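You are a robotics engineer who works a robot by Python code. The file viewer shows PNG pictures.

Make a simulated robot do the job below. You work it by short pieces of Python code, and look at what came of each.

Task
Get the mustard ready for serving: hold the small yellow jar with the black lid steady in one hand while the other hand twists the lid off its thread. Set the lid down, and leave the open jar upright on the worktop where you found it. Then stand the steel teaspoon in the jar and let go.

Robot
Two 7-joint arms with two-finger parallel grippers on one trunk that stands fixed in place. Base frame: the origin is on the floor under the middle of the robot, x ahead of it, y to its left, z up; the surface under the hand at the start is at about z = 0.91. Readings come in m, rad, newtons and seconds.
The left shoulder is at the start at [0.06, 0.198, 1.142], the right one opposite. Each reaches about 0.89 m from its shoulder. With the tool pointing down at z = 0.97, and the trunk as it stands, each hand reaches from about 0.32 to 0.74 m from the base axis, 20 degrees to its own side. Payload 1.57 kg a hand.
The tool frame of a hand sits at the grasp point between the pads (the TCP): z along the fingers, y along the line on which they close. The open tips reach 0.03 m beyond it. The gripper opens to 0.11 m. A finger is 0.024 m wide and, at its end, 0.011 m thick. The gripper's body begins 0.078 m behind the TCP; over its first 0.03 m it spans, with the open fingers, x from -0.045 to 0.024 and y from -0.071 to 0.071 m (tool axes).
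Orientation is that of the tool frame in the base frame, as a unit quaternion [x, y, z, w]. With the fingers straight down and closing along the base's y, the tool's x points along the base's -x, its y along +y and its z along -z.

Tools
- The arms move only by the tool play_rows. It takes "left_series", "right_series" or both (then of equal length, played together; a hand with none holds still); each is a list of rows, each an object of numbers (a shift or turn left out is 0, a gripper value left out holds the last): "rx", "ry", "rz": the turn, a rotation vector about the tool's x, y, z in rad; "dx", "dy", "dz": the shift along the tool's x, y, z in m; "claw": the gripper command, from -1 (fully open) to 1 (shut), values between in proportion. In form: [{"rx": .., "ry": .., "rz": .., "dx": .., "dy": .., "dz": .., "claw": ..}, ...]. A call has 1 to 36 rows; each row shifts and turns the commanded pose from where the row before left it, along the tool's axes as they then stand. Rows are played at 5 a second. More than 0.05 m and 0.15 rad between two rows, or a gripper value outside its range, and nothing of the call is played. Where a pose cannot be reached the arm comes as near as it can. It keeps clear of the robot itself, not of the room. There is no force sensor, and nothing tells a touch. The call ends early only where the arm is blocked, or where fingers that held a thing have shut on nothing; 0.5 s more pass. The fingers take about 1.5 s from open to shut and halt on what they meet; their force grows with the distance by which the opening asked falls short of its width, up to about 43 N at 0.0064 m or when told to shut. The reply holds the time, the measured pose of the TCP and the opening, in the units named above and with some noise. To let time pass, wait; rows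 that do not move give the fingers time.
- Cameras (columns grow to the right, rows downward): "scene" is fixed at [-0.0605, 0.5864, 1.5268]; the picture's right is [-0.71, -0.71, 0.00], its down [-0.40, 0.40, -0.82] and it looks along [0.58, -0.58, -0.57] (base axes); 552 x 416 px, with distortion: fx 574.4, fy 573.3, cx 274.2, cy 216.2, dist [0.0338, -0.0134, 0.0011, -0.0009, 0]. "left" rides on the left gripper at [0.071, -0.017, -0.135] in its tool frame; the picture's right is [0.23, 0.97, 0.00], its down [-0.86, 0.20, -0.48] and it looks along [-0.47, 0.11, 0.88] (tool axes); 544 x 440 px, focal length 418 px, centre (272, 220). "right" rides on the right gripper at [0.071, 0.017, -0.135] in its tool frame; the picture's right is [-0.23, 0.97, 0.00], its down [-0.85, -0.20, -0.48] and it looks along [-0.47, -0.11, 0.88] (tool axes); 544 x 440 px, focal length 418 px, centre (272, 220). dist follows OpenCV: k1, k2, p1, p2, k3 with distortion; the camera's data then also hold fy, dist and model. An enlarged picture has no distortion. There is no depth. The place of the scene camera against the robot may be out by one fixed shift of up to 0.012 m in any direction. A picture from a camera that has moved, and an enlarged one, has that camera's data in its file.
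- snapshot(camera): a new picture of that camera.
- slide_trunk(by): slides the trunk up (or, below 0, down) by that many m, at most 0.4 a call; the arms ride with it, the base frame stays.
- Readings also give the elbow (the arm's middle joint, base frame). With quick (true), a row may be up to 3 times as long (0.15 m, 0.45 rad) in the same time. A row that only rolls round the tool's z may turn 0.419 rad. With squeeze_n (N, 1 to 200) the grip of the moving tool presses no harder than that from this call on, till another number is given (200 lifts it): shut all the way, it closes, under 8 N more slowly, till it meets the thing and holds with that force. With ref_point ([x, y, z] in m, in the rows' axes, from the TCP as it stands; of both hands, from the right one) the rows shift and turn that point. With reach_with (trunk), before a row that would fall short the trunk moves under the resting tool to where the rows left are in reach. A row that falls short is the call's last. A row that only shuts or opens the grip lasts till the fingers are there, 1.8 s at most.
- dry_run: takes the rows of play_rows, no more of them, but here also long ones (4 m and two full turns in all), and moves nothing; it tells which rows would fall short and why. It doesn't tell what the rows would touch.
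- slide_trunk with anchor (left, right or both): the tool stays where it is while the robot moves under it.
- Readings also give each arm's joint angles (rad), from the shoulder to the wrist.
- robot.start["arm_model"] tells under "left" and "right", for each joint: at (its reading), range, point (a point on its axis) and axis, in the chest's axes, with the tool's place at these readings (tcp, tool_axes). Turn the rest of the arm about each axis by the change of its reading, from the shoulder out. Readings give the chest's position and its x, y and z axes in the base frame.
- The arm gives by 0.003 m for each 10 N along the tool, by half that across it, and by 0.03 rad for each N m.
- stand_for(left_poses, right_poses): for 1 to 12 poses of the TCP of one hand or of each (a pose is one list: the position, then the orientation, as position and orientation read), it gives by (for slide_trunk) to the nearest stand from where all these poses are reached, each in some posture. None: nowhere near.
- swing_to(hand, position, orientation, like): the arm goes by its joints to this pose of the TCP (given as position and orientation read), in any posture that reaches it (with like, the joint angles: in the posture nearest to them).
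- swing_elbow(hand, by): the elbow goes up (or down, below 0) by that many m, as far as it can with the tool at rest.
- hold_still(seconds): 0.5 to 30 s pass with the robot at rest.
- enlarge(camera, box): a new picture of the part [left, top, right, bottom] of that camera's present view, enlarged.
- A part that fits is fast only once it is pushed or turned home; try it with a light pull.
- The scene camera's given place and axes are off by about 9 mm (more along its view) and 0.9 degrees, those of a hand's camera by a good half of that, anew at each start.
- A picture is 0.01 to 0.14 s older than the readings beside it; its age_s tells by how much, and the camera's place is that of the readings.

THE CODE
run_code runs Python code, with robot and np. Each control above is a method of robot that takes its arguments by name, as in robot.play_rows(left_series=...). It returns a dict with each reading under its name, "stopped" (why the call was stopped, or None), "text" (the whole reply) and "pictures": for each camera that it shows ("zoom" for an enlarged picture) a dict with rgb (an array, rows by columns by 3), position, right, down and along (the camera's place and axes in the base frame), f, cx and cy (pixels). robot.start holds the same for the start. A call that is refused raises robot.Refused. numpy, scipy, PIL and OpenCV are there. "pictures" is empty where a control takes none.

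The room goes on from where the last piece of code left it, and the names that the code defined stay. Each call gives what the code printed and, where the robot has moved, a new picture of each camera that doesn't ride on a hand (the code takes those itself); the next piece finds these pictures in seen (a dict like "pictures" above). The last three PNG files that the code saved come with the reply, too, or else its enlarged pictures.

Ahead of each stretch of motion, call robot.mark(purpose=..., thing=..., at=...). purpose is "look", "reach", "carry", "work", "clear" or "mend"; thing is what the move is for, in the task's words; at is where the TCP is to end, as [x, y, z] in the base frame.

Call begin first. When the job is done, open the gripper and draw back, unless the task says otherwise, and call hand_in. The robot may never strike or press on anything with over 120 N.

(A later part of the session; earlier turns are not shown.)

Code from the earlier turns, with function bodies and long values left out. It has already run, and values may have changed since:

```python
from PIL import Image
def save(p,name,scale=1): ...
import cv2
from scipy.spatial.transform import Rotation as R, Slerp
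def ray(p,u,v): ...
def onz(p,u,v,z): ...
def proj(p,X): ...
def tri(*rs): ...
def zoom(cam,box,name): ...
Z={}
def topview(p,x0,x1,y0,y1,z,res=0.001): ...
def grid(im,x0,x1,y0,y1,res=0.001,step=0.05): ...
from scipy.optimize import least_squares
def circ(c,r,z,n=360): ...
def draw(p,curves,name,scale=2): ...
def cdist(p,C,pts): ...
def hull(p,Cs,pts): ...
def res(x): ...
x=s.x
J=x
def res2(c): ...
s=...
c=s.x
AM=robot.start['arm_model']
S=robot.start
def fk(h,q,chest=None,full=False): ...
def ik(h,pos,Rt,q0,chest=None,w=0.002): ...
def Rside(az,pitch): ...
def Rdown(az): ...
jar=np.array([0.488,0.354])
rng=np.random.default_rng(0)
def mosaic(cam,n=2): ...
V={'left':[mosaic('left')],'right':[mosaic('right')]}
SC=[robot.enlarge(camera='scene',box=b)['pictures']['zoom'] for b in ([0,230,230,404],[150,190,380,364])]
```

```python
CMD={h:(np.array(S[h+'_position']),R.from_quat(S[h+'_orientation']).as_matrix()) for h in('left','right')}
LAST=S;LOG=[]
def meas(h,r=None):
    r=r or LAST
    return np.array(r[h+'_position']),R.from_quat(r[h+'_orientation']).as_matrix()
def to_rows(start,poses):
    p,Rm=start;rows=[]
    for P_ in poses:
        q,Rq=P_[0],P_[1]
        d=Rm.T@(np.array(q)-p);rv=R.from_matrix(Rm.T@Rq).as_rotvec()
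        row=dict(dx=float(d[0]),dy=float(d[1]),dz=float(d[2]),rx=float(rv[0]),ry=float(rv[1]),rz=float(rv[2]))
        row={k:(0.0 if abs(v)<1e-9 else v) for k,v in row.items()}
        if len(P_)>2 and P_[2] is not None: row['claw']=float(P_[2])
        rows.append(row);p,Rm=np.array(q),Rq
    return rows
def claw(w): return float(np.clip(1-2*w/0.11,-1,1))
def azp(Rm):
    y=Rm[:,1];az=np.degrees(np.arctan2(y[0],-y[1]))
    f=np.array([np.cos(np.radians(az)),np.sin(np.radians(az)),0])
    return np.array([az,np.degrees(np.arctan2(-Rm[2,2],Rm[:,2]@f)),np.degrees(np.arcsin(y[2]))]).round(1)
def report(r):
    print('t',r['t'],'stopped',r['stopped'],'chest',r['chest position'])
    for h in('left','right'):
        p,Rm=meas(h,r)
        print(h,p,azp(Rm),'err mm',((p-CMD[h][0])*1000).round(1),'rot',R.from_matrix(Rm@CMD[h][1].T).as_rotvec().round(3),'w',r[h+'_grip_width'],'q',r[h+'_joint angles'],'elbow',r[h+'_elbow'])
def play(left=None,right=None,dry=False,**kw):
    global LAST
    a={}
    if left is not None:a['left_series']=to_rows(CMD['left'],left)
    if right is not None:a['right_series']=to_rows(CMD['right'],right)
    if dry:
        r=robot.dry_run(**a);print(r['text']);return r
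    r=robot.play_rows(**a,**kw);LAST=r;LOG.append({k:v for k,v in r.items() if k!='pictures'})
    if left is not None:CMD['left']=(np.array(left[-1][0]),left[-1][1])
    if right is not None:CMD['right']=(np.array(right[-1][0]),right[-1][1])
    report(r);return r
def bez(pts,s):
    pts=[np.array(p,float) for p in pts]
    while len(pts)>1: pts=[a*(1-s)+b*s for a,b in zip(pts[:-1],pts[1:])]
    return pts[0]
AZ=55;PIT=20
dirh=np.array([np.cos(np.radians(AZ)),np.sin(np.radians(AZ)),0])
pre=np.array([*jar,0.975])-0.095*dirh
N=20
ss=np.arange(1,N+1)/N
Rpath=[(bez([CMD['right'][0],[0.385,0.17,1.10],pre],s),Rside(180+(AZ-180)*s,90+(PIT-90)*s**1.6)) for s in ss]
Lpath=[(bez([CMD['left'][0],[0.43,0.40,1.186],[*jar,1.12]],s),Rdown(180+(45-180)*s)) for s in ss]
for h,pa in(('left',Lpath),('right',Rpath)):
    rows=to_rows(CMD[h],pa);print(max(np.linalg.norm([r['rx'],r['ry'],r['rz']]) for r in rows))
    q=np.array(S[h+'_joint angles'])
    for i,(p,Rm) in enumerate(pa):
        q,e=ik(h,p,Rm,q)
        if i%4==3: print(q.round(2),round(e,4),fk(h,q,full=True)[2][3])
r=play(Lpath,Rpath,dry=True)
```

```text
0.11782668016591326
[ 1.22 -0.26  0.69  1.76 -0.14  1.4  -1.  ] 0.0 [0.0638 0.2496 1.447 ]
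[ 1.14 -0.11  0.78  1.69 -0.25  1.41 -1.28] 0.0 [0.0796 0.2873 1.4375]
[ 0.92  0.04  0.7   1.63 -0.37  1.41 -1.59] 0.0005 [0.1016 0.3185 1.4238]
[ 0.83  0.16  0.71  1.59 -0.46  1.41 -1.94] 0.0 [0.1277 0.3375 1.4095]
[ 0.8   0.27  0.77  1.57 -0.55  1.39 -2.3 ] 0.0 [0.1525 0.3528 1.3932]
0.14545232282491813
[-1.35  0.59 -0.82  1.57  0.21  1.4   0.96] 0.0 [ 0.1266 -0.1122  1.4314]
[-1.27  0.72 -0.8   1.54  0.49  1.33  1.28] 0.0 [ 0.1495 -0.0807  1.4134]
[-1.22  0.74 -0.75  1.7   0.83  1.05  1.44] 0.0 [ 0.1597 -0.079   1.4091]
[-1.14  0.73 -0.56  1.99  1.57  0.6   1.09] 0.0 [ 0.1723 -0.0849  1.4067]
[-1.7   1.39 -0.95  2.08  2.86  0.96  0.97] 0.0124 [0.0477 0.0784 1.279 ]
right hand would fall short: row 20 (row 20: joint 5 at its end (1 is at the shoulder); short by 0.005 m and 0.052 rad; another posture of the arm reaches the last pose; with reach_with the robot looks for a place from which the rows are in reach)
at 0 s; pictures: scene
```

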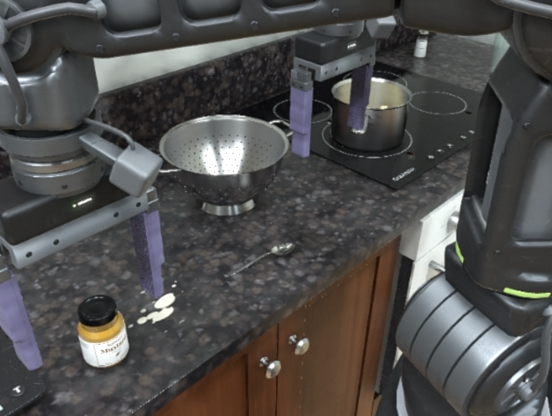

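```python
for AZ in (75,82,90):
    dirh=np.array([np.cos(np.radians(AZ)),np.sin(np.radians(AZ)),0])
    pre=np.array([*jar,0.975])-0.095*dirh
    g=np.array([*jar,0.945])-0.008*dirh
    Rpath=[(bez([CMD['right'][0],[0.44,0.17,1.08],pre],s),Rside(180+(AZ-180)*s,90+(PIT-90)*s**1.6)) for s in ss]
    pa=Rpath+[(bez([pre,g],s),Rside(AZ,PIT)) for s in (.25,.5,.75,1)]
    h='right';q=np.array(S[h+'_joint angles']);print(AZ)
    for i,(p,Rm) in enumerate(pa):
        q,e=ik(h,p,Rm,q)
        if i%4==3: print(q.round(2),round(e,4),fk(h,q,full=True)[2][[3,5]].ravel())
    r=play(None,pa,dry=True)
```

```text
75
[-1.29  0.63 -0.8   1.52  0.22  1.41  0.86] 0.0 [ 0.1411 -0.1031  1.4247  0.4307  0.0647  1.3862]
[-1.13  0.8  -0.71  1.4   0.46  1.4   1.14] 0.0 [ 0.1837 -0.0727  1.3958  0.4764  0.0828  1.3351]
[-1.02  0.86 -0.64  1.46  0.77  1.22  1.29] 0.0 [ 0.2103 -0.0699  1.3795  0.4973  0.0668  1.2678]
[-0.9   0.85 -0.49  1.7   1.24  0.88  1.13] 0.0 [ 0.2301 -0.0856  1.3742  0.4722  0.0404  1.1766]
[-0.82  0.99 -0.33  1.92  2.25  0.88  0.38] 0.0 [ 0.2555 -0.0652  1.3409  0.4044  0.0417  1.0582]
[-0.85  1.22 -0.27  1.58  2.3   0.76  0.45] 0.0 [ 0.2661 -0.0191  1.2865  0.4269  0.1257  1.0282]
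every row is in reach
82
[-1.28  0.64 -0.79  1.51  0.21  1.41  0.84] 0.0 [ 0.1419 -0.1031  1.4244  0.4314  0.0651  1.3862]
[-1.08  0.79 -0.64  1.37  0.41  1.4   1.12] 0.0 [ 0.1914 -0.078   1.3945  0.4804  0.0849  1.3351]
[-0.95  0.87 -0.57  1.4   0.71  1.26  1.27] 0.0 [ 0.2235 -0.0739  1.3728  0.5094  0.0704  1.2678]
[-0.82  0.89 -0.43  1.6   1.13  0.95  1.14] 0.0 [ 0.2483 -0.0898  1.3618  0.4972  0.0417  1.1766]
[-0.65  1.   -0.22  1.8   1.96  0.85  0.47] 0.0 [ 0.2851 -0.0945  1.3267  0.4431  0.0338  1.0582]
[-0.71  1.22 -0.16  1.5   2.01  0.74  0.54] 0.0 [ 0.2926 -0.0434  1.274   0.4551  0.12    1.0282]
every row is in reach
90
[-1.27  0.63 -0.77  1.51  0.2   1.41  0.82] 0.0 [ 0.144  -0.1048  1.4244  0.4321  0.0656  1.3862]
[-1.01  0.78 -0.53  1.34  0.34  1.41  1.12] 0.0 [ 0.2025 -0.0871  1.3927  0.4848  0.0877  1.3351]
[-0.87  0.89 -0.46  1.31  0.62  1.3   1.25] 0.0 [ 0.2404 -0.0809  1.3638  0.5228  0.0759  1.2678]
[-0.71  0.94 -0.33  1.46  0.98  1.04  1.17] 0.0 [ 0.2707 -0.097   1.3442  0.5254  0.0463  1.1766]
[-0.48  1.04 -0.09  1.63  1.6   0.83  0.63] 0.0 [ 0.3126 -0.1209  1.3027  0.488   0.0307  1.0582]
[-0.57  1.26 -0.04  1.36  1.65  0.74  0.7 ] 0.0 [ 0.3165 -0.0659  1.2527  0.488   0.1177  1.0282]
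every row is in reach
at 0 s; pictures: scene
```

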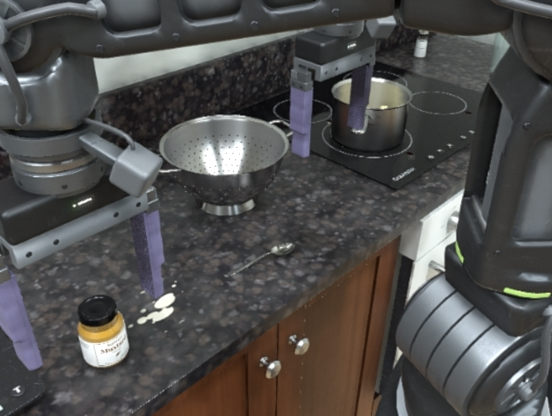

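```python
AZ=78
dirh=np.array([np.cos(np.radians(AZ)),np.sin(np.radians(AZ)),0])
pre=np.array([*jar,0.975])-0.095*dirh
Rpath=[(bez([CMD['right'][0],[0.43,0.17,1.08],pre],s),Rside(180+(AZ-180)*s,90+(PIT-90)*s**1.6)) for s in ss]
Lpath=[(bez([CMD['left'][0],[0.43,0.39,1.186],[*jar,1.12]],s),Rdown(180+(35-180)*s)) for s in ss]
robot.mark(purpose='reach',thing='mustard jar and its lid',at=[float(jar[0]),float(jar[1]),0.945])
r=play(Lpath[:11],Rpath[:11])
print(r['text'])
for h in V: V[h].append(mosaic(h));save(V[h][-1],h+'.png')
```

```text
t 3.4 stopped None chest [0.001, 0.0004, 1.1414]
left [0.4202 0.388  1.1666] [100.4  90.2   0.1] err mm [-2.  -0.9  0.5] rot [-0.003 -0.003  0.002] w 0.1101 q [1.007, -0.021, 0.761, 1.669, -0.328, 1.405, -1.593] elbow [0.0905, 0.3057, 1.4338]
right [0.4333 0.1645 1.0709] [124.   63.1   0.1] err mm [-0.4 -1.1  1. ] rot [ 0.001 -0.002  0.003] w 0.11 q [-1.021, 0.82, -0.616, 1.45, 0.641, 1.267, 1.26] elbow [0.2084, -0.0759, 1.389]
t: 3.4
left_position: [0.4202, 0.388, 1.1666]
left_orientation: [0.64, 0.768, 0.0, 0.002]
left_grip_width: 0.1101
left_joint angles: [1.007, -0.021, 0.761, 1.669, -0.328, 1.405, -1.593]
left_elbow: [0.0905, 0.3057, 1.4338]
right_position: [0.4333, 0.1645, 1.0709]
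right_orientation: [0.456, 0.859, 0.11, -0.205]
right_grip_width: 0.11
right_joint angles: [-1.021, 0.82, -0.616, 1.45, 0.641, 1.267, 1.26]
right_elbow: [0.2084, -0.0759, 1.389]
left joints allow a turn about the tool's z of: [1.396, -4.538]
right joints allow a turn about the tool's z of: [1.745, -5.236]
trunk travel left (down, up): [-0.59, 0.0]
chest position: [0.001, 0.0004, 1.1414]
chest axes: [[1.0, 0.0, -0.0013], [0.0, 1.0, -0.0012], [0.0013, 0.0012, 1.0]]
at 3 s; pictures: scene, left.png, right.png
```

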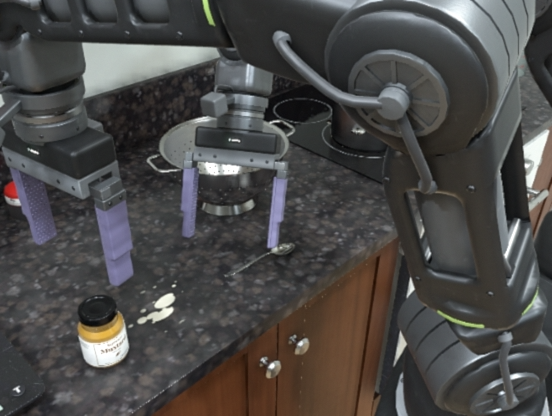

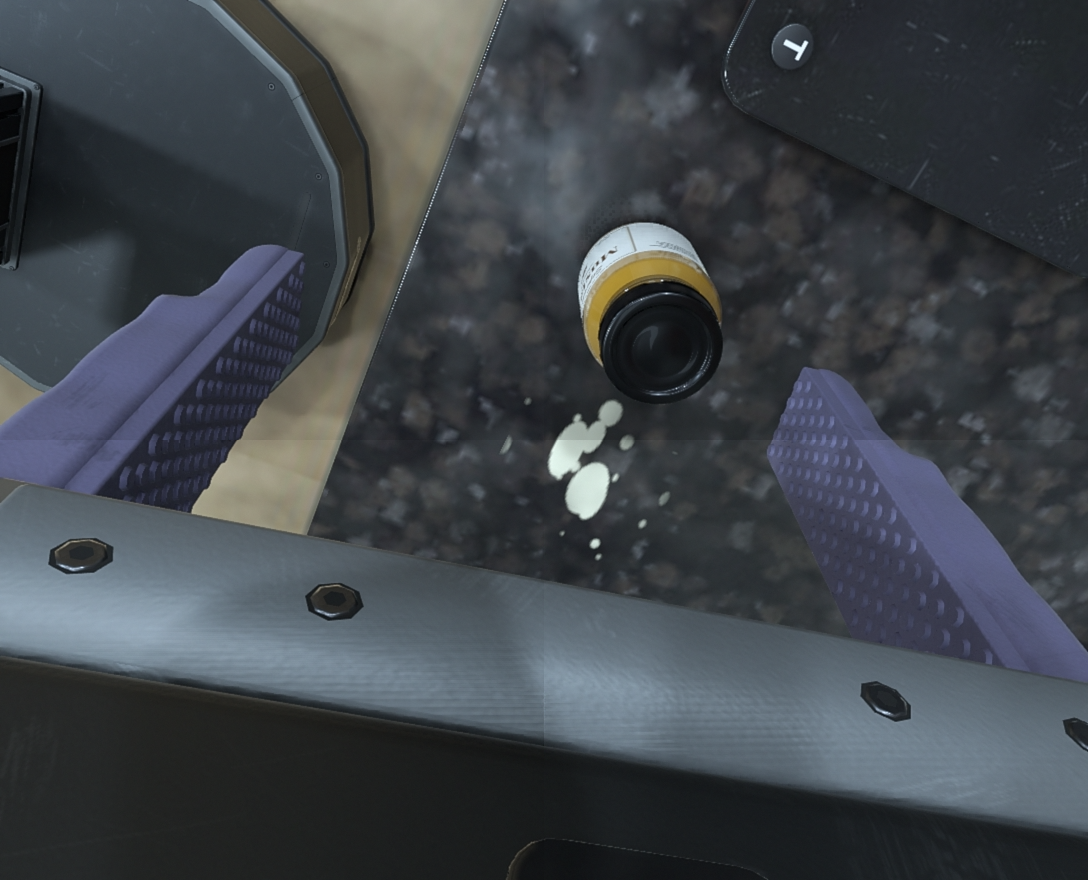

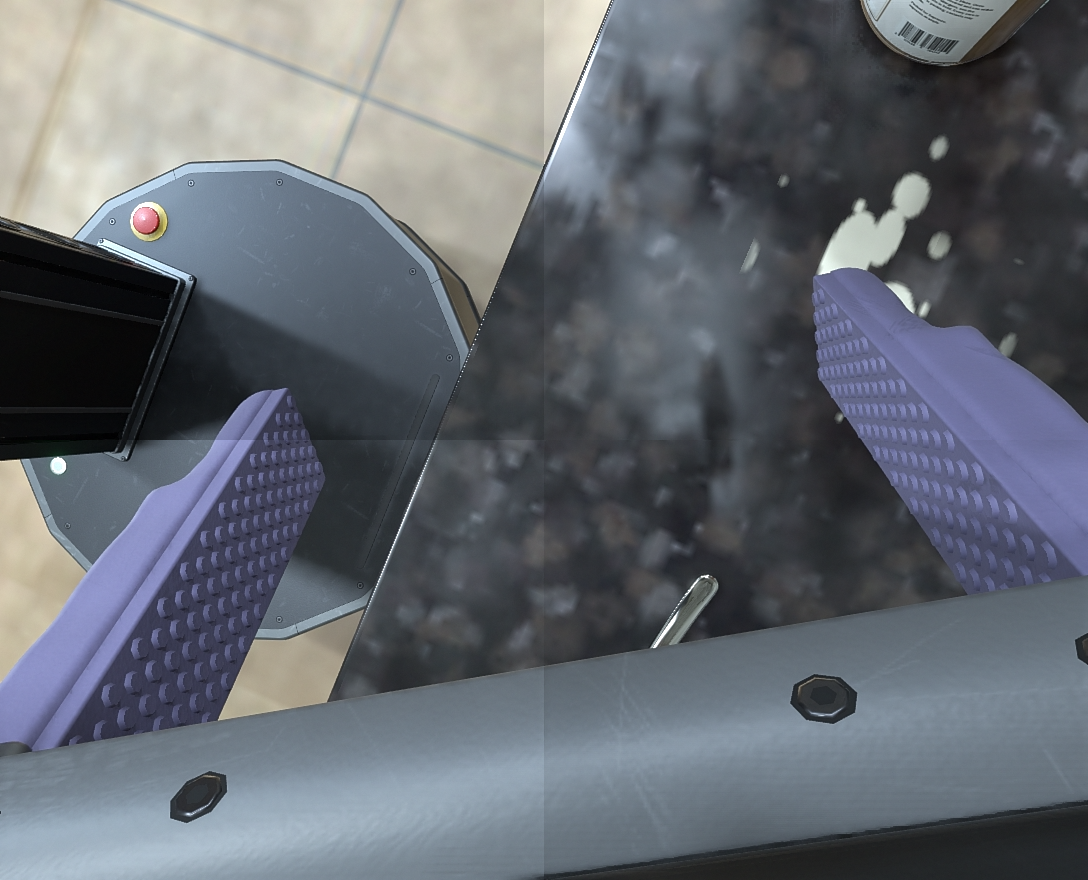

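```python
print('red thing',onz(seen['scene'],12,205,0.912))
LZ=[robot.enlarge(camera='left',box=[270,105,390,205])['pictures']['zoom']]
r=play(Lpath[11:],Rpath[11:])
for h in V: V[h].append(mosaic(h));save(V[h][-1],h+'.png')
```

```text
red thing [0.9542 0.285  0.912 ]
t 5.6 stopped None chest [0.0026, 0.0022, 1.141]
left [0.488  0.3529 1.1201] [34.8 90.1 -0.1] err mm [ 0.  -1.1  0.1] rot [ 0.001  0.003 -0.003] w 0.1101 q [0.869, 0.276, 0.859, 1.58, -0.567, 1.401, -2.459] elbow [0.1504, 0.3593, 1.3932]
right [0.4675 0.2592 0.9771] [78.1 20.1  0.2] err mm [-0.7 -1.9  2.1] rot [-0.002 -0.003  0.001] w 0.11 q [-0.648, 0.949, -0.171, 1.894, 2.101, 0.799, 0.339] elbow [0.28, -0.0998, 1.3398]
at 6 s; pictures: scene, left.png, right.png
```

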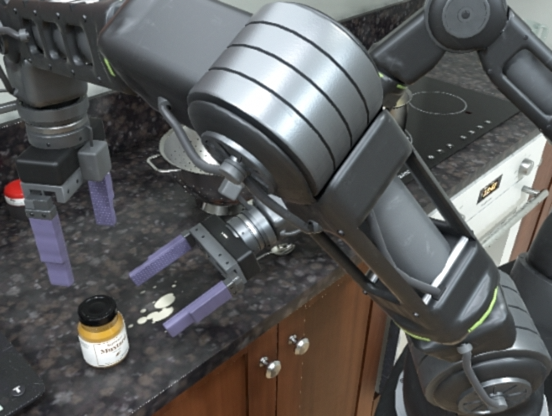

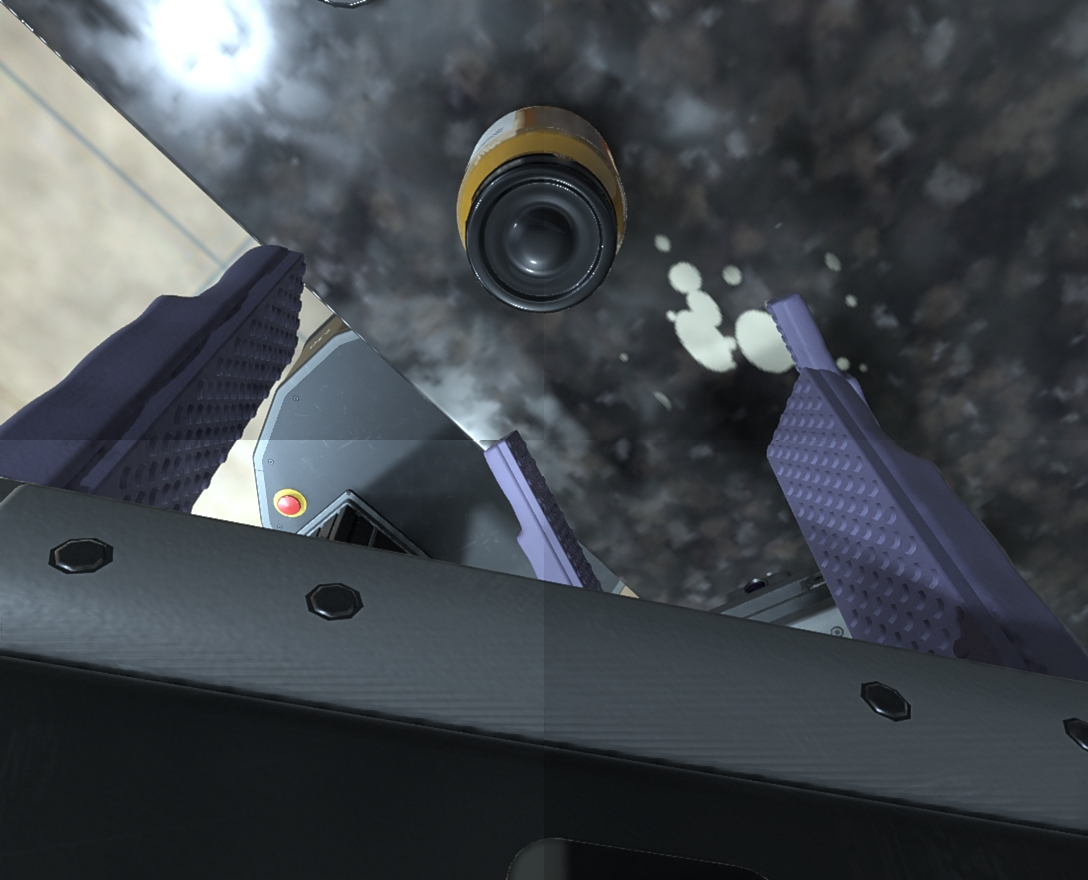

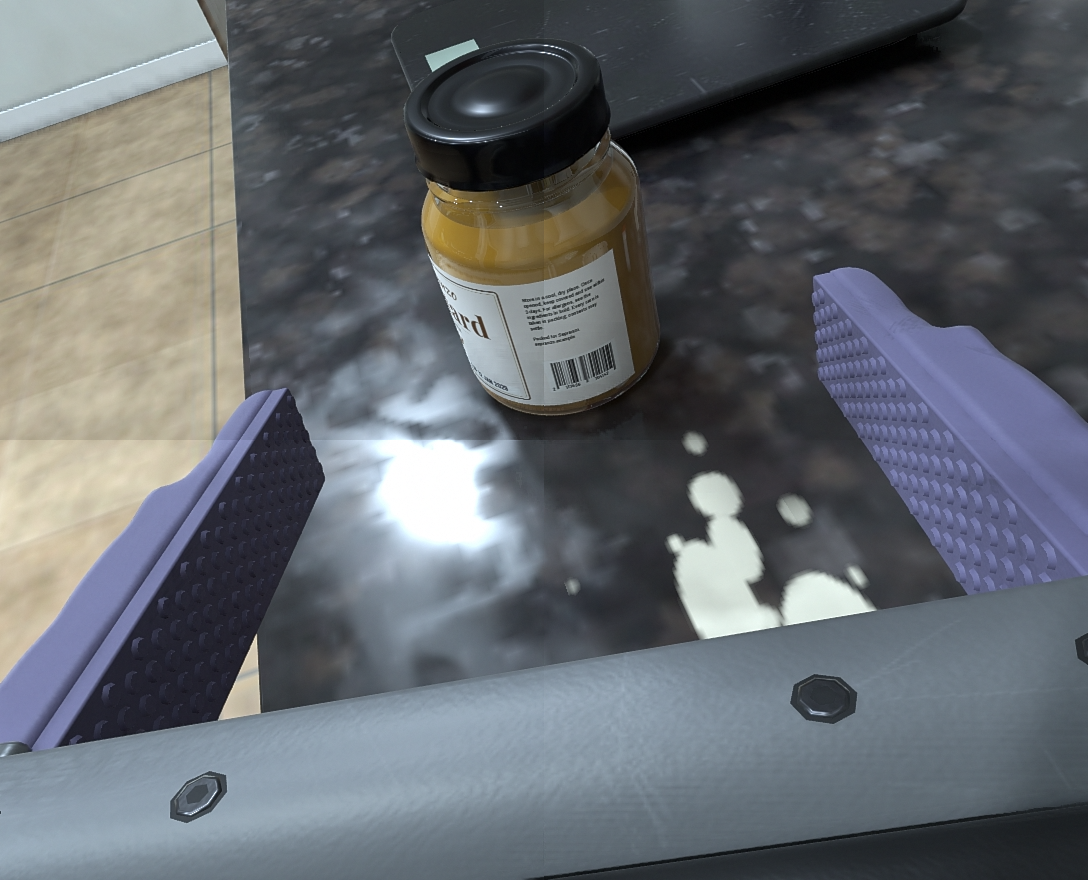

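```python
Z['l2']=zoom('left',[210,45,340,165],'a.png')
Z['r2']=zoom('right',[185,10,335,130],'b.png')
draw(Z['l2'],[],'a.png');draw(Z['r2'],[],'b.png');draw(LZ[0],[],'c.png')
```

```text
a.png (440, 544, 3) {'position': array([0.5391, 0.4082, 1.2556]), 'right': array([ 0.743 , -0.6693, -0.0033]), 'down': array([-0.5856, -0.6524,  0.481 ]), 'along': array([-0.324 , -0.3555, -0.8767]), 'f': 1533.5, 'cx': 261.0, 'cy': 641.7, 'age_s': 0.085}
b.png (440, 544, 3) {'position': array([0.4612, 0.1567, 1.0903]), 'right': array([ 0.9375, -0.278 , -0.2093]), 'down': array([-0.3464, -0.6872, -0.6387]), 'along': array([ 0.0336,  0.6713, -0.7404]), 'f': 1516.8, 'cx': 315.5, 'cy': 764.0, 'age_s': 0.089}
at 6 s; pictures: a.png, b.png, c.png
```

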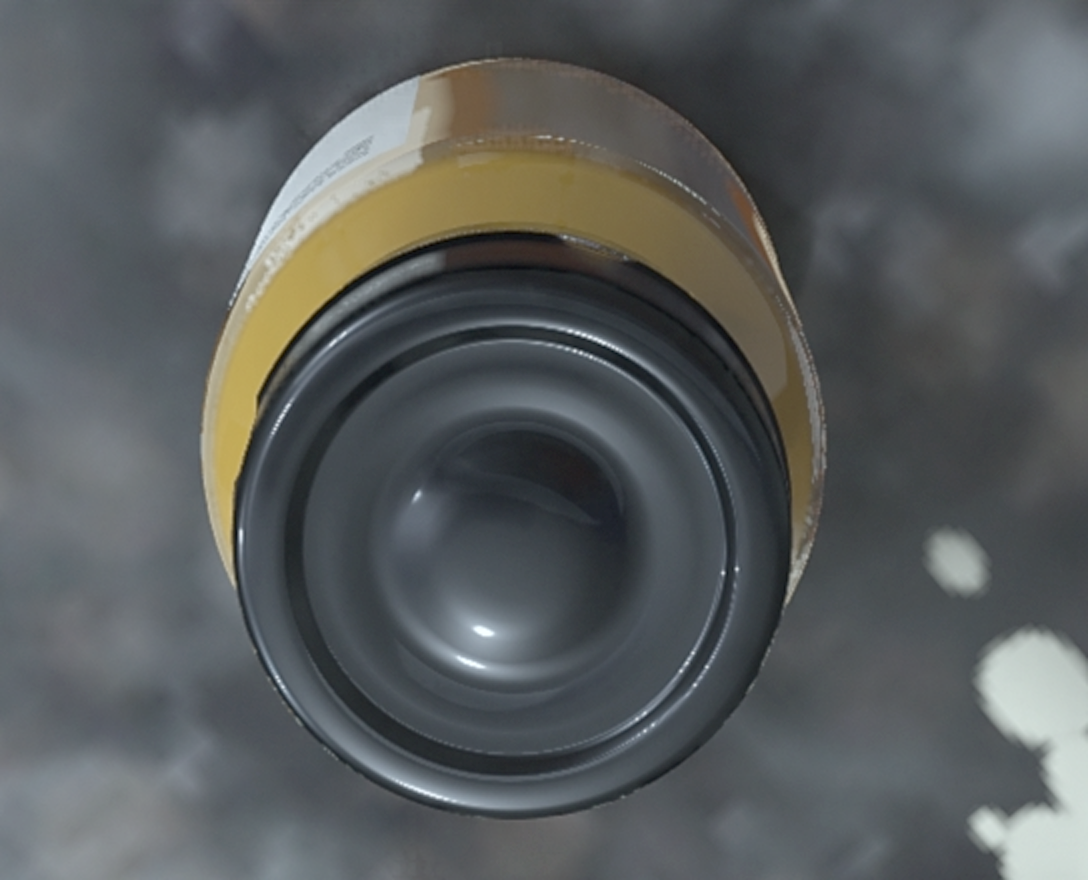

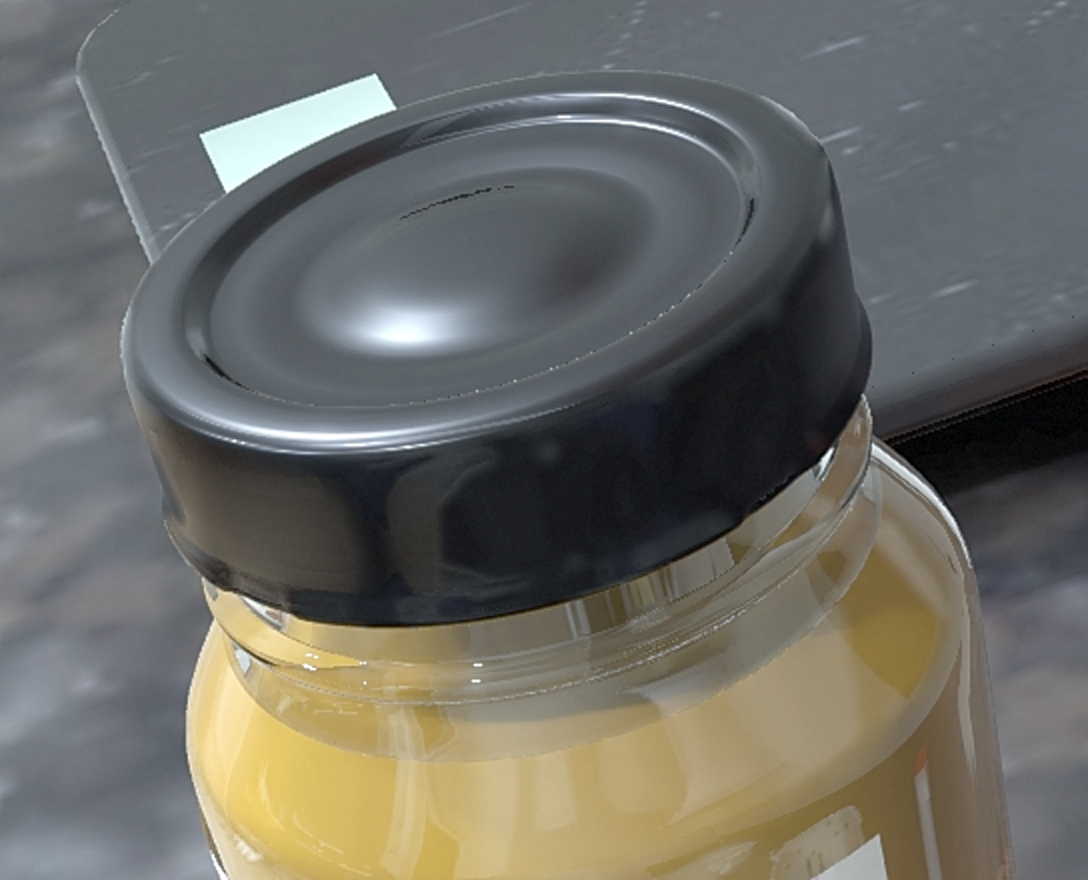

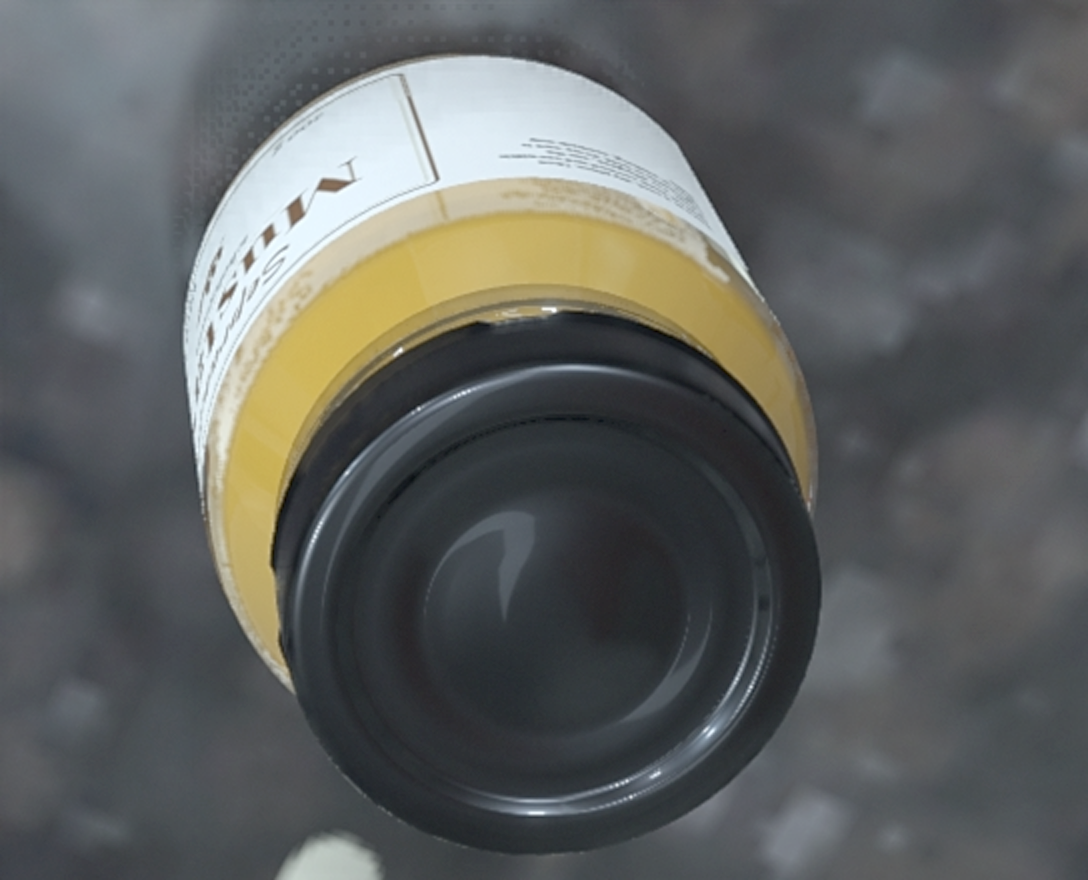

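```python
# nominal mounts (tool frame)
def ortho(M):
    u,_,vt=np.linalg.svd(M);return u@vt
def camR(p): return ortho(np.stack([p['right'],p['down'],p['along']],1))
MT={}
for h in V:
    Rs=[];ts=[]
    for p,rr in zip(V[h],[S]+LOG):
        tp,tR=meas(h,rr);Rs.append(tR.T@camR(p));ts.append(tR.T@(p['position']-tp))
    print(h,np.array(ts))
    MT[h]=(np.mean(ts,0),ortho(np.mean(Rs,0)))
def nrm(p,u,v,scale=1,edge=True):
    u=(u+0.5)/scale-(0 if edge else .5);v=(v+0.5)/scale-(0 if edge else .5)
    return np.array([(u-p['cx'])/p['f'],(v-p['cy'])/p['f']])
views={'L0':V['left'][0],'L1':V['left'][1],'L2':V['left'][2],'R0':V['right'][0],'R1':V['right'][1],'R2':V['right'][2],'S':Z['sp']}
def m(v,u,w): return (v,nrm(views[v],u,w,edge=False))
def zz(v,k,u,w,sc=1): return (v,nrm(Z[k],u,w,sc))
Z['l1']=LZ[0]
spots={
'A':[zz('L0','lj',90,190),m('L2',662,243),m('R1',938,147),m('R2',694,442),zz('S','sp',132,332)],
'B':[m('L1',610,412),m('L2',684,276),m('R1',911,194),m('R2',715,494),zz('S','sp',198,299)],
'C':[m('L1',626,442),m('L2',732,275),m('R1',939,245),m('R2',793,510),zz('S','sp',205,242)],
'D':[m('L1',527,401),m('L2',623,357),m('R1',783,181),m('R2',572,586),zz('S','sp',340,366)],
'E':[m('L1',507,444),m('L2',662,400),m('R1',750,255),zz('R0','rp',480,55),zz('S','sp',436,306)],
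'F':[m('L1',664,498),m('L2',832,262),zz('R0','rp',472,375),zz('S','sp',202,131)],
'G':[m('L1',642,523),m('L2',851,301)],
'H':[m('L1',595,543),m('L2',843,363),zz('S','sp',387,94)],
'I':[m('L1',598,556),m('L2',863,368),zz('S','sp',397,70)],
'J':[m('L1',615,477),m('R2',856,576),zz('R0','rp',484,274),zz('S','sp',268,191)],
'K':[m('L1',562,533),m('R1',839,418),zz('R0','rp',315,271),zz('S','sp',437,129)]}
free={'T':[m('L0',533,516),m('L1',793,46),('S',nrm(SC[0],92,761,2))],
      'disp1':[m('L0',681,519),zz('R2','r2',200,134,2)],'disp2':[m('L0',669,557),zz('R2','r2',376,73,2)],
      'M':[zz('S','sj',260,308),zz('L0','lj',360,153),zz('L1','l1',354,157,2)]}
tool={'f+':[(m('L0',805,367),1),(m('L0',304,254),-1),(m('R0',813,276),1),(m('R0',287,389),-1)],
      'f-':[(m('L0',767,455),1),(m('R0',820,378),1),(m('R0',325,478),-1)],
      's':[(m('L0',885,700),1),(m('L0',334,601),-1),(m('R0',824,698),1),(m('R0',198,796),-1)]}
top=[zz('L2','l2',*q,2) for q in[(234,560),(262,670),(330,757),(420,806),(510,819),(620,797),(720,722),(780,620),(791,540)]]+\
    [zz('L1','l1',*q,2) for q in[(290,680),(330,762),(420,832),(540,855),(660,829),(760,748),(815,640),(820,570)]]+\
    [zz('R2','r2',*q,2) for q in[(122,340),(150,265),(228,191),(320,138),(396,109),(500,82),(610,70),(700,77),(780,105),(822,145)]]
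bot=[zz('L2','l2',*q,2) for q in[(290,343),(360,275),(440,240),(510,231),(690,295),(750,370)]]+\
    [zz('L1','l1',*q,2) for q in[(273,550),(290,480),(440,336),(590,311),(660,332),(740,385)]]+\
    [zz('R2','r2',*q,2) for q in[(165,520),(320,622),(400,627),(500,618),(600,592),(700,548),(866,380)]]
base=[m('R2',*q) for q in[(500,403),(545,416),(590,410),(630,388),(655,355)]]+[m('R1',*q) for q in[(880,39),(915,62),(950,66),(990,54),(1020,30)]]+[zz('L2','l2',*q,2) for q in[(420,76),(515,57),(620,80),(700,135)]]
sh=[zz('L2','l2',*q,2) for q in[(200,440),(213,530),(826,440),(815,530)]]+[zz('L1','l1',*q,2) for q in[(208,520),(240,630),(816,460)]]
vn=[k for k in views if k!='S']
def unpack(x):
    d={};i=0
    for k,n in [('left',6),('right',6),('S',6)]+[(v,6) for v in vn]+[('z',1),('jar',10)]+[('s'+k,2) for k in spots]+[('p'+k,3) for k in free]+[('t'+k,3) for k in tool]:
        d[k]=x[i:i+n];i+=n
    return d
def campose(d,v):
    p=views[v];Rc=camR(p);o=np.array(p['position'])
    e=d['S'] if v=='S' else d['left' if v[0]=='L' else 'right']+d[v]
    return o+Rc@e[:3],Rc@R.from_rotvec(e[3:]).as_matrix()
def BA(x):
    d=unpack(x);cp={v:campose(d,v) for v in views};r=[]
    def pr(v,X,n):
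        c=cp[v][1].T@(X-cp[v][0]);return (c[:2]/c[2]-n)/0.0012
    for k,ob in spots.items():
        for v,n in ob:r+=list(pr(v,np.r_[d['s'+k],d['z']],n))
    for k,ob in free.items():
        for v,n in ob:r+=list(pr(v,d['p'+k],n)*0.7)
    for k,ob in tool.items():
        for (v,n),sg in ob:
            h='left' if v[0]=='L' else 'right';t,Rm=MT[h];e=d[h]
            c=(Rm@R.from_rotvec(e[3:]).as_matrix()).T@(d['t'+k]*[1,sg,1]-t-Rm@e[:3]);r+=list((c[:2]/c[2]-n)/(0.004 if k=='f-' else 0.002))
    jx,jy,rt,zt,rb,zb,r0,z0,rs,zs=d['jar']
    for ob,rr,z in((top,rt,zt),(bot,rb,zb),(base,r0,z0),(sh,rs,zs)):
        for v,n in ob:
            o,Rc=cp[v];dd=Rc@np.r_[n,1];X=o+dd*(z-o[2])/dd[2];r.append((np.hypot(X[0]-jx,X[1]-jy)-rr)/0.0004)
    r+=[(z0-d['z'][0]-0.002)/0.001,(zs-d['z'][0]-0.055)/0.003]
    r+=[(d['tf+'][1]-0.0555)/0.001,(d['tf+'][2]-0.03)/0.002,(d['tf+'][0]+d['tf-'][0])/0.002]
    for h in('left','right'):r+=list(d[h]/([0.003]*3+[0.006]*3))
    r+=list(d['S']/([0.009]*3+[0.01]*3))
    for v in vn:r+=list(d[v]/([0.0007]*3+[0.0015]*3))
    return np.array(r)
x0=np.r_[np.zeros(18+6*len(vn)),0.912,[0.488,0.354,0.0245,1.0,0.025,0.987,0.029,0.914,0.03,0.967],np.tile([0.51,0.26],len(spots)),np.tile([0.5,0.45,0.93],len(free)),[0.01,0.055,0.03,-0.01,0.055,0.03,0.024,0.02,-0.085]]
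sol=least_squares(BA,x0,x_scale=0.001);D=unpack(sol.x)
sd=unpack(np.sqrt(np.diag(np.linalg.inv(sol.jac.T@sol.jac))))
for k in D: print(k,D[k],sd[k] if k in('z','jar','left','right') else '')
print(np.sqrt(np.mean(sol.fun**2)),np.abs(sol.fun).max())
```

```text
left [[ 0.0697 -0.0186 -0.1349]
 [ 0.0706 -0.0144 -0.1359]
 [ 0.0733 -0.0166 -0.1356]]
right [[ 0.0712  0.0163 -0.1339]
 [ 0.07    0.0159 -0.135 ]
 [ 0.0714  0.0154 -0.1343]]
left [-0.0018  0.0022 -0.0042 -0.0046  0.0006 -0.002 ] [0.0004 0.0007 0.0011 0.002  0.0019 0.002 ]
right [-0.0011 -0.003   0.0027 -0.0021 -0.0012 -0.0073] [0.0004 0.0008 0.0011 0.0025 0.002  0.0017]
S [ 0.0032  0.0021 -0.0031 -0.0013  0.007  -0.0006] 
L0 [ 0.0004  0.0001  0.0001 -0.0001  0.001   0.0002] 
L1 [-0.     -0.0004 -0.      0.0003  0.0001 -0.0001] 
L2 [ 0.0003  0.0007  0.0003 -0.0007 -0.      0.0004] 
R0 [ 0.      0.0002 -0.0001 -0.0004  0.      0.0005] 
R1 [ 0.0001 -0.0007  0.0001  0.0006  0.0001 -0.0016] 
R2 [ 0.0006  0.0002 -0.0004 -0.0003  0.0007  0.0006] 
z [0.911] [0.001]
jar [0.4869 0.3549 0.0241 0.9982 0.0249 0.9864 0.0296 0.9132 0.0299 0.9662] [0.0004 0.0006 0.0002 0.0009 0.0002 0.0008 0.0002 0.001  0.0003 0.0021]
sA [0.5077 0.3024] 
sB [0.5057 0.2841] 
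sC [0.5213 0.2713] 
sD [0.4626 0.2727] 
sE [0.4622 0.244 ] 
sF [0.5568 0.2474] 
sG [0.5534 0.227 ] 
sH [0.5348 0.2038] 
sI [0.5403 0.1958] 
sJ [0.5255 0.2488] 
sK [0.514  0.2025] 
pT [0.4946 0.4733 0.9331] 
pdisp1 [0.4825 0.5574 0.9277] 
pdisp2 [0.5074 0.5579 0.9281] 
pM [0.4631 0.3729 0.9417] 
tf+ [0.011  0.0551 0.0296] 
tf- [-0.0116  0.0548  0.0291] 
ts [ 0.0224  0.0249 -0.0854] 
0.4221131463696709 2.0461665363120765
at 6 s; pictures: none, as the robot has not moved
```

```python
def fixcam(p,h,extra=None):
    q=dict(p);Rc=camR(p);e=D[h]+(0 if extra is None else extra)
    q['position']=np.array(p['position'])+Rc@e[:3];Rn=Rc@R.from_rotvec(e[3:]).as_matrix()
    q['right'],q['down'],q['along']=Rn.T
    return q
MC={h:(MT[h][0]+MT[h][1]@D[h][:3],MT[h][1]@R.from_rotvec(D[h][3:]).as_matrix()) for h in MT}
def toolcam(p,h):
    q=dict(p);q['position']=MC[h][0];q['right'],q['down'],q['along']=MC[h][1].T;return q
for h,vs in(('left',['L0','L1','L2']),('right',['R0','R1','R2'])):
    for v,rr in zip(vs,[S]+LOG):
        o,Rc=campose(D,v);Rt=Rc@MC[h][1].T;pt=o-Rt@MC[h][0]
        print(v,pt,azp(Rt),'read',meas(h,rr)[0],'fk',fk(h,rr[h+'_joint angles'],rr['chest position'])[0])
    print('cmd',CMD[h][0],azp(CMD[h][1]))
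    CMD[h]=(pt,CMD[h][1])
jar=D['jar'][:2].copy();ZT=0.911
Rg=Rside(AZ,PIT);g=np.array([*jar,0.944])-0.008*Rg[:,2]
s6=np.arange(1,7)/6
e6=1-(1-s6)**1.5
Rp=[(bez([CMD['right'][0],g],s),Rg,claw(0.11-0.02*s)) for s in e6]
Lp=[(bez([CMD['left'][0],[*jar,1.05]],s),Rdown(35-25*s),claw(0.11-0.04*s)) for s in e6]
q=np.array(LAST['left_joint angles'])
for p_ in Lp+[(np.array([*jar,1.017]),Rdown(10))]:
    q,e=ik('left',p_[0],p_[1],q);print(q.round(2))
r=play(Lp,Rp,dry=True)
```

```text
L0 [0.3063 0.4366 1.1855] [179.9  89.9  -0. ] read [0.3049 0.4381 1.1862] fk [0.3034 0.4362 1.1861]
L1 [0.4222 0.3884 1.1668] [100.4  90.1   0.2] read [0.4202 0.388  1.1666] fk [0.4193 0.3864 1.1669]
L2 [0.4891 0.3531 1.1205] [34.9 90.3 -0.2] read [0.488  0.3529 1.1201] fk [0.4864 0.353  1.1212]
cmd [0.488 0.354 1.12 ] [35. 90.  0.]
R0 [0.3911 0.0127 1.1867] [-179.9   90.2   -0. ] read [0.3912 0.0122 1.1869] fk [0.3897 0.0097 1.1864]
R1 [0.4336 0.1646 1.0709] [123.9  63.    0.2] read [0.4333 0.1645 1.0709] fk [0.4314 0.1621 1.071 ]
R2 [0.4675 0.2589 0.9775] [78.1 20.2  0.2] read [0.4675 0.2592 0.9771] fk [0.4667 0.2604 0.9785]
cmd [0.4682 0.2611 0.975 ] [78. 20.  0.]
[ 0.88  0.31  0.86  1.6  -0.6   1.36 -2.55]
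[ 0.9   0.32  0.87  1.63 -0.61  1.33 -2.63]
[ 0.91  0.34  0.87  1.65 -0.63  1.3  -2.7 ]
[ 0.92  0.35  0.88  1.67 -0.65  1.28 -2.76]
[ 0.93  0.36  0.88  1.69 -0.66  1.26 -2.8 ]
[ 0.94  0.37  0.88  1.7  -0.67  1.25 -2.83]
[ 0.93  0.41  0.85  1.74 -0.72  1.18 -2.8 ]
every row is in reach
at 6 s; pictures: scene
```

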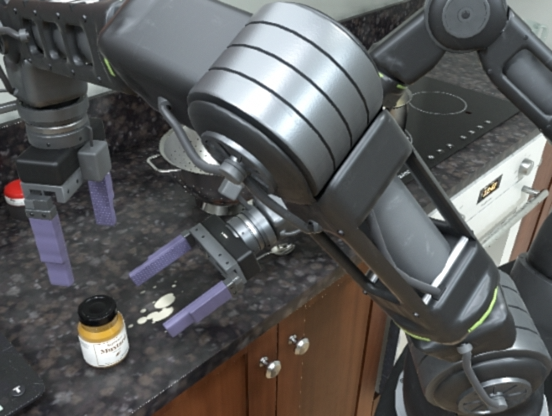

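```python
robot.mark(purpose='reach',thing='mustard jar',at=[float(v) for v in g])
r=play(Lp,Rp)
def jarcurves(c,dz=0,lid=True):
    j=D['jar'];cs=[circ(c,j[6],j[7],60),circ(c,j[8],j[9],60)]
    if lid: cs+=[circ(c,j[2],j[3]+dz,60),circ(c,j[4],j[5]+dz,60)]
    return cs
def look(h):
    p=fixcam(mosaic(h),h);Rt=camR(p)@MC[h][1].T;print(h,'tcp from cam',p['position']-Rt@MC[h][0],azp(Rt));return p
W={}
for h in V:
    W[h]=look(h);draw(W[h],jarcurves(jar),h+'.png',1)
```

```text
t 7.2 stopped None chest [0.0026, 0.0024, 1.1409]
left [0.4844 0.3538 1.0497] [ 9.9 90.   0.2] err mm [-2.5 -1.1 -0.3] rot [-0.004 -0.    -0.002] w 0.0695 q [0.935, 0.342, 0.871, 1.721, -0.649, 1.232, -2.834] elbow [0.1572, 0.3762, 1.3758]
right [0.4843 0.3494 0.9444] [78.1 19.9 -0. ] err mm [-1.   1.8 -2.3] rot [ 0.002 -0.     0.002] w 0.0912 q [-0.705, 1.199, -0.115, 1.559, 2.15, 0.693, 0.408] elbow [0.2901, -0.0484, 1.2796]
left tcp from cam [0.4858 0.3537 1.0506] [10.  90.1  0.1]
right tcp from cam [0.4844 0.349  0.9451] [78.2 20.  -0.1]
at 7 s; pictures: scene, left.png, right.png
```

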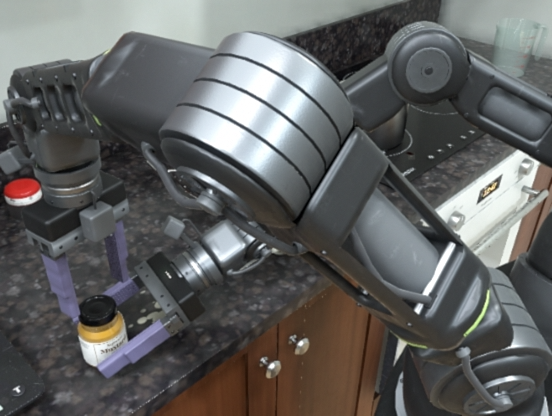

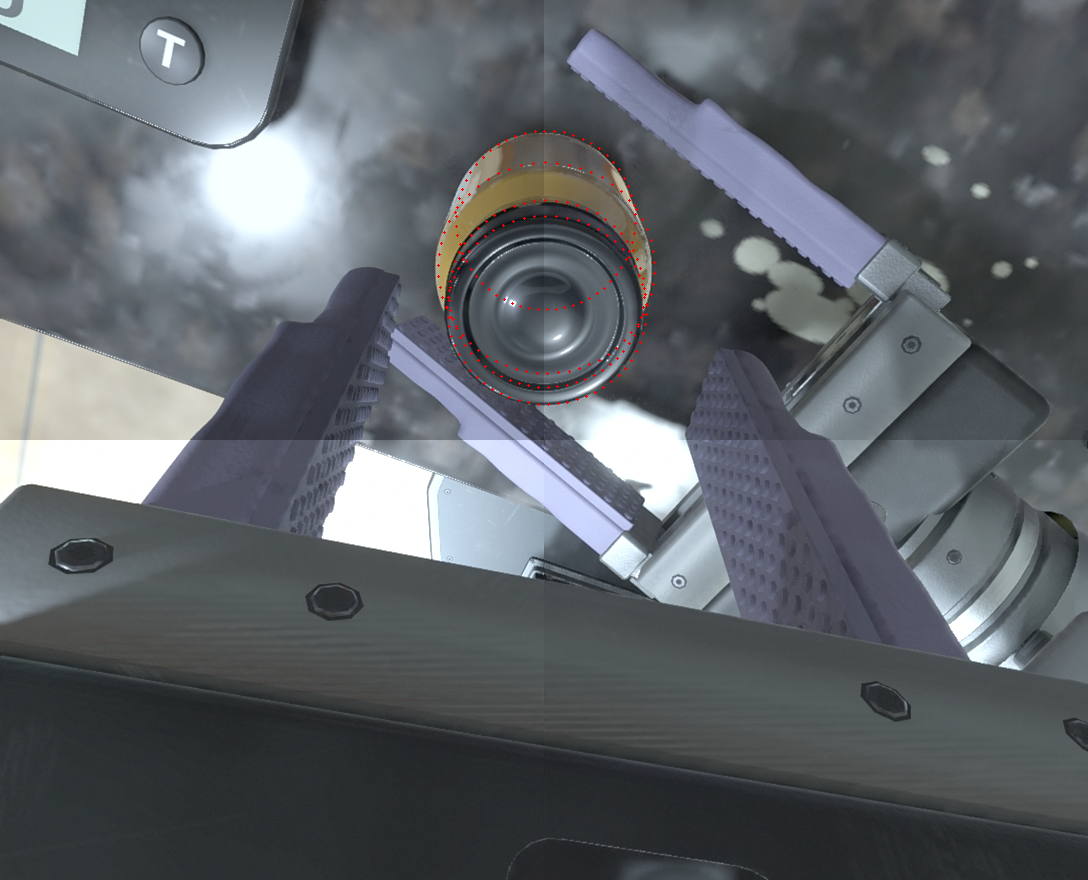

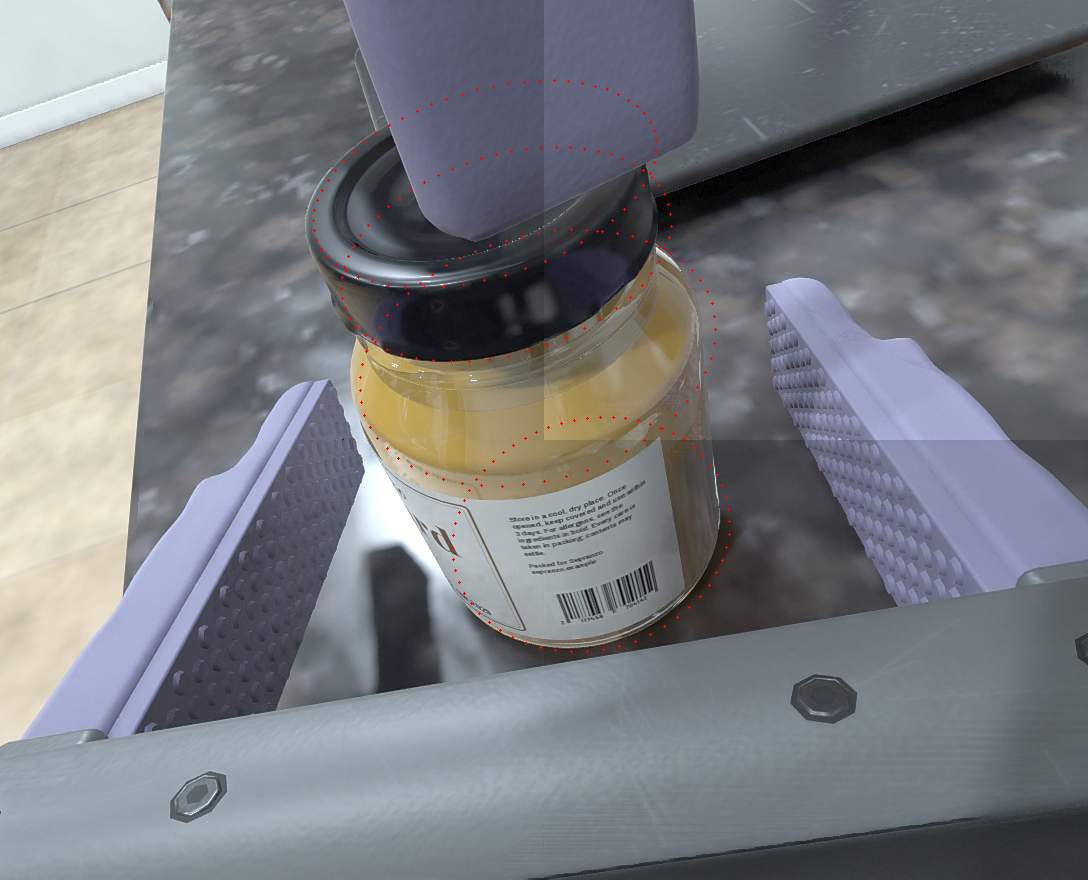

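```python
r=play(None,[(*CMD['right'],1.0)])
Z['l3']=robot.enlarge(camera='left',box=[200,85,350,215])['pictures']['zoom']
p=fixcam(Z['l3'],'left')
draw(p,jarcurves(jar),'a.png',2)
print(p['position']-camR(p)@MC['left'][1].T@MC['left'][0])
```

```text
t 8.7 stopped None chest [0.0026, 0.0025, 1.1409]
left [0.4854 0.3538 1.051 ] [10.  90.   0.1] err mm [-1.5 -1.1  1. ] rot [-0.002 -0.    -0.   ] w 0.0695 q [0.935, 0.342, 0.871, 1.717, -0.649, 1.234, -2.834] elbow [0.1564, 0.3747, 1.3794]
right [0.4838 0.3493 0.9446] [78.1 19.8  0.1] err mm [-1.5  1.7 -2.1] rot [ 0.003 -0.002  0.002] w 0.0577 q [-0.705, 1.199, -0.113, 1.562, 2.157, 0.698, 0.398] elbow [0.2901, -0.0484, 1.2796]
[0.4859 0.353  1.0504]
at 9 s; pictures: scene, a.png
```

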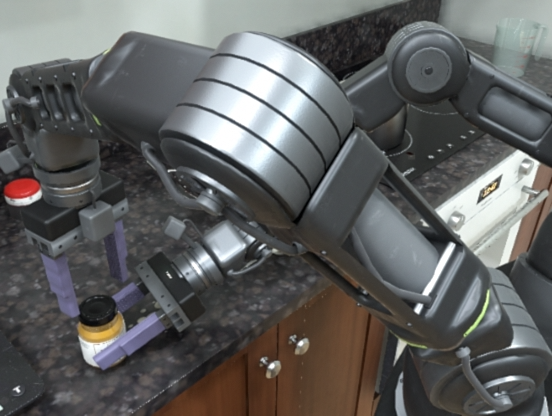

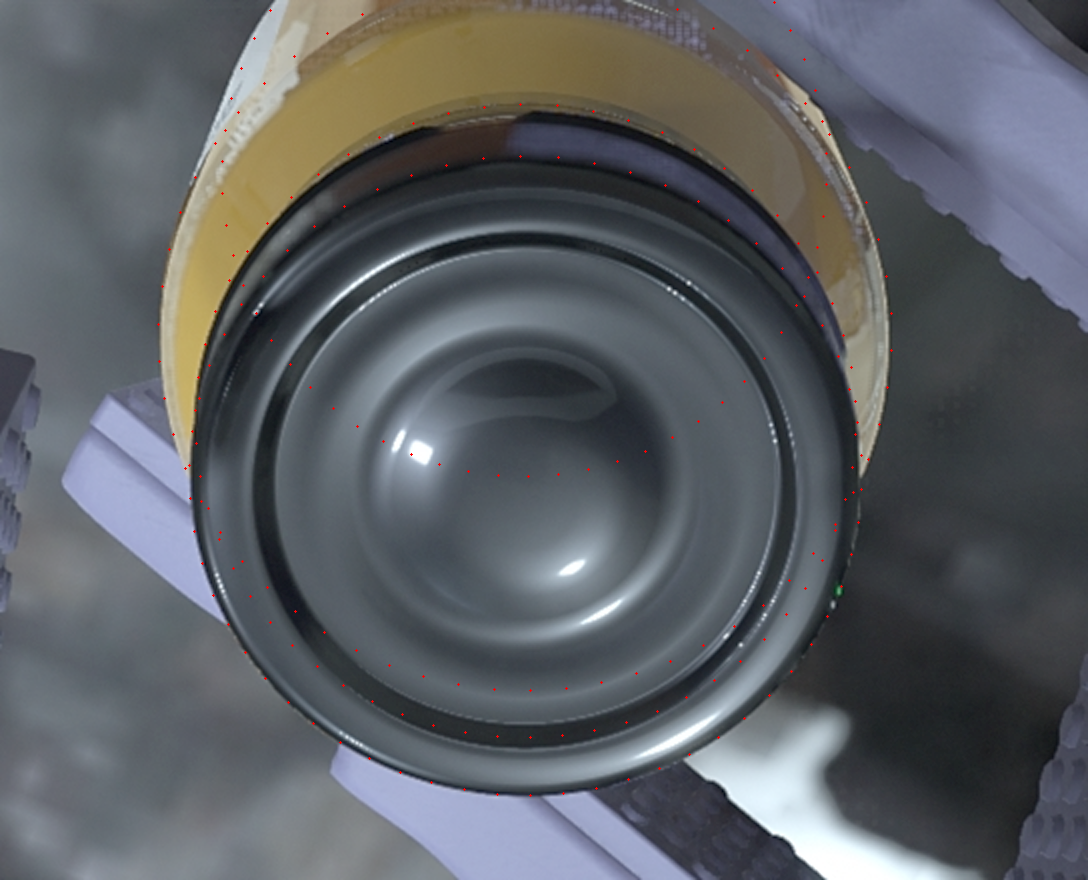

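```python
CMD['left']=(np.array([0.4859,0.353,1.0504]),CMD['left'][1])
tl=np.array([*jar,1.0165])
robot.mark(purpose='reach',thing='black lid',at=[float(v) for v in tl])
r=play([(bez([CMD['left'][0],tl],s),Rdown(10-5*s),claw(0.07-0.006*s)) for s in (0.45,0.82,1)])
for h in V:
    W[h]=look(h);draw(W[h],jarcurves(jar),h+'.png',1)
```

```text
t 10.2 stopped None chest [0.0024, 0.0023, 1.1409]
left [0.4858 0.3562 1.0152] [ 5. 90.  0.] err mm [-1.1  1.3 -1.3] rot [-0.     0.     0.001] w 0.0635 q [0.935, 0.398, 0.846, 1.752, -0.71, 1.168, -2.887] elbow [0.1681, 0.3867, 1.3671]
right [0.4846 0.3482 0.944 ] [78.  19.9  0.1] err mm [-0.7  0.6 -2.7] rot [ 0.001 -0.002  0.   ] w 0.0577 q [-0.705, 1.199, -0.113, 1.562, 2.154, 0.695, 0.403] elbow [0.2901, -0.0484, 1.2796]
left tcp from cam [0.4866 0.357  1.0156] [ 5.1 90.1 -0.1]
right tcp from cam [0.4843 0.3486 0.945 ] [78.2 19.9  0.1]
at 10 s; pictures: scene, left.png, right.png
```

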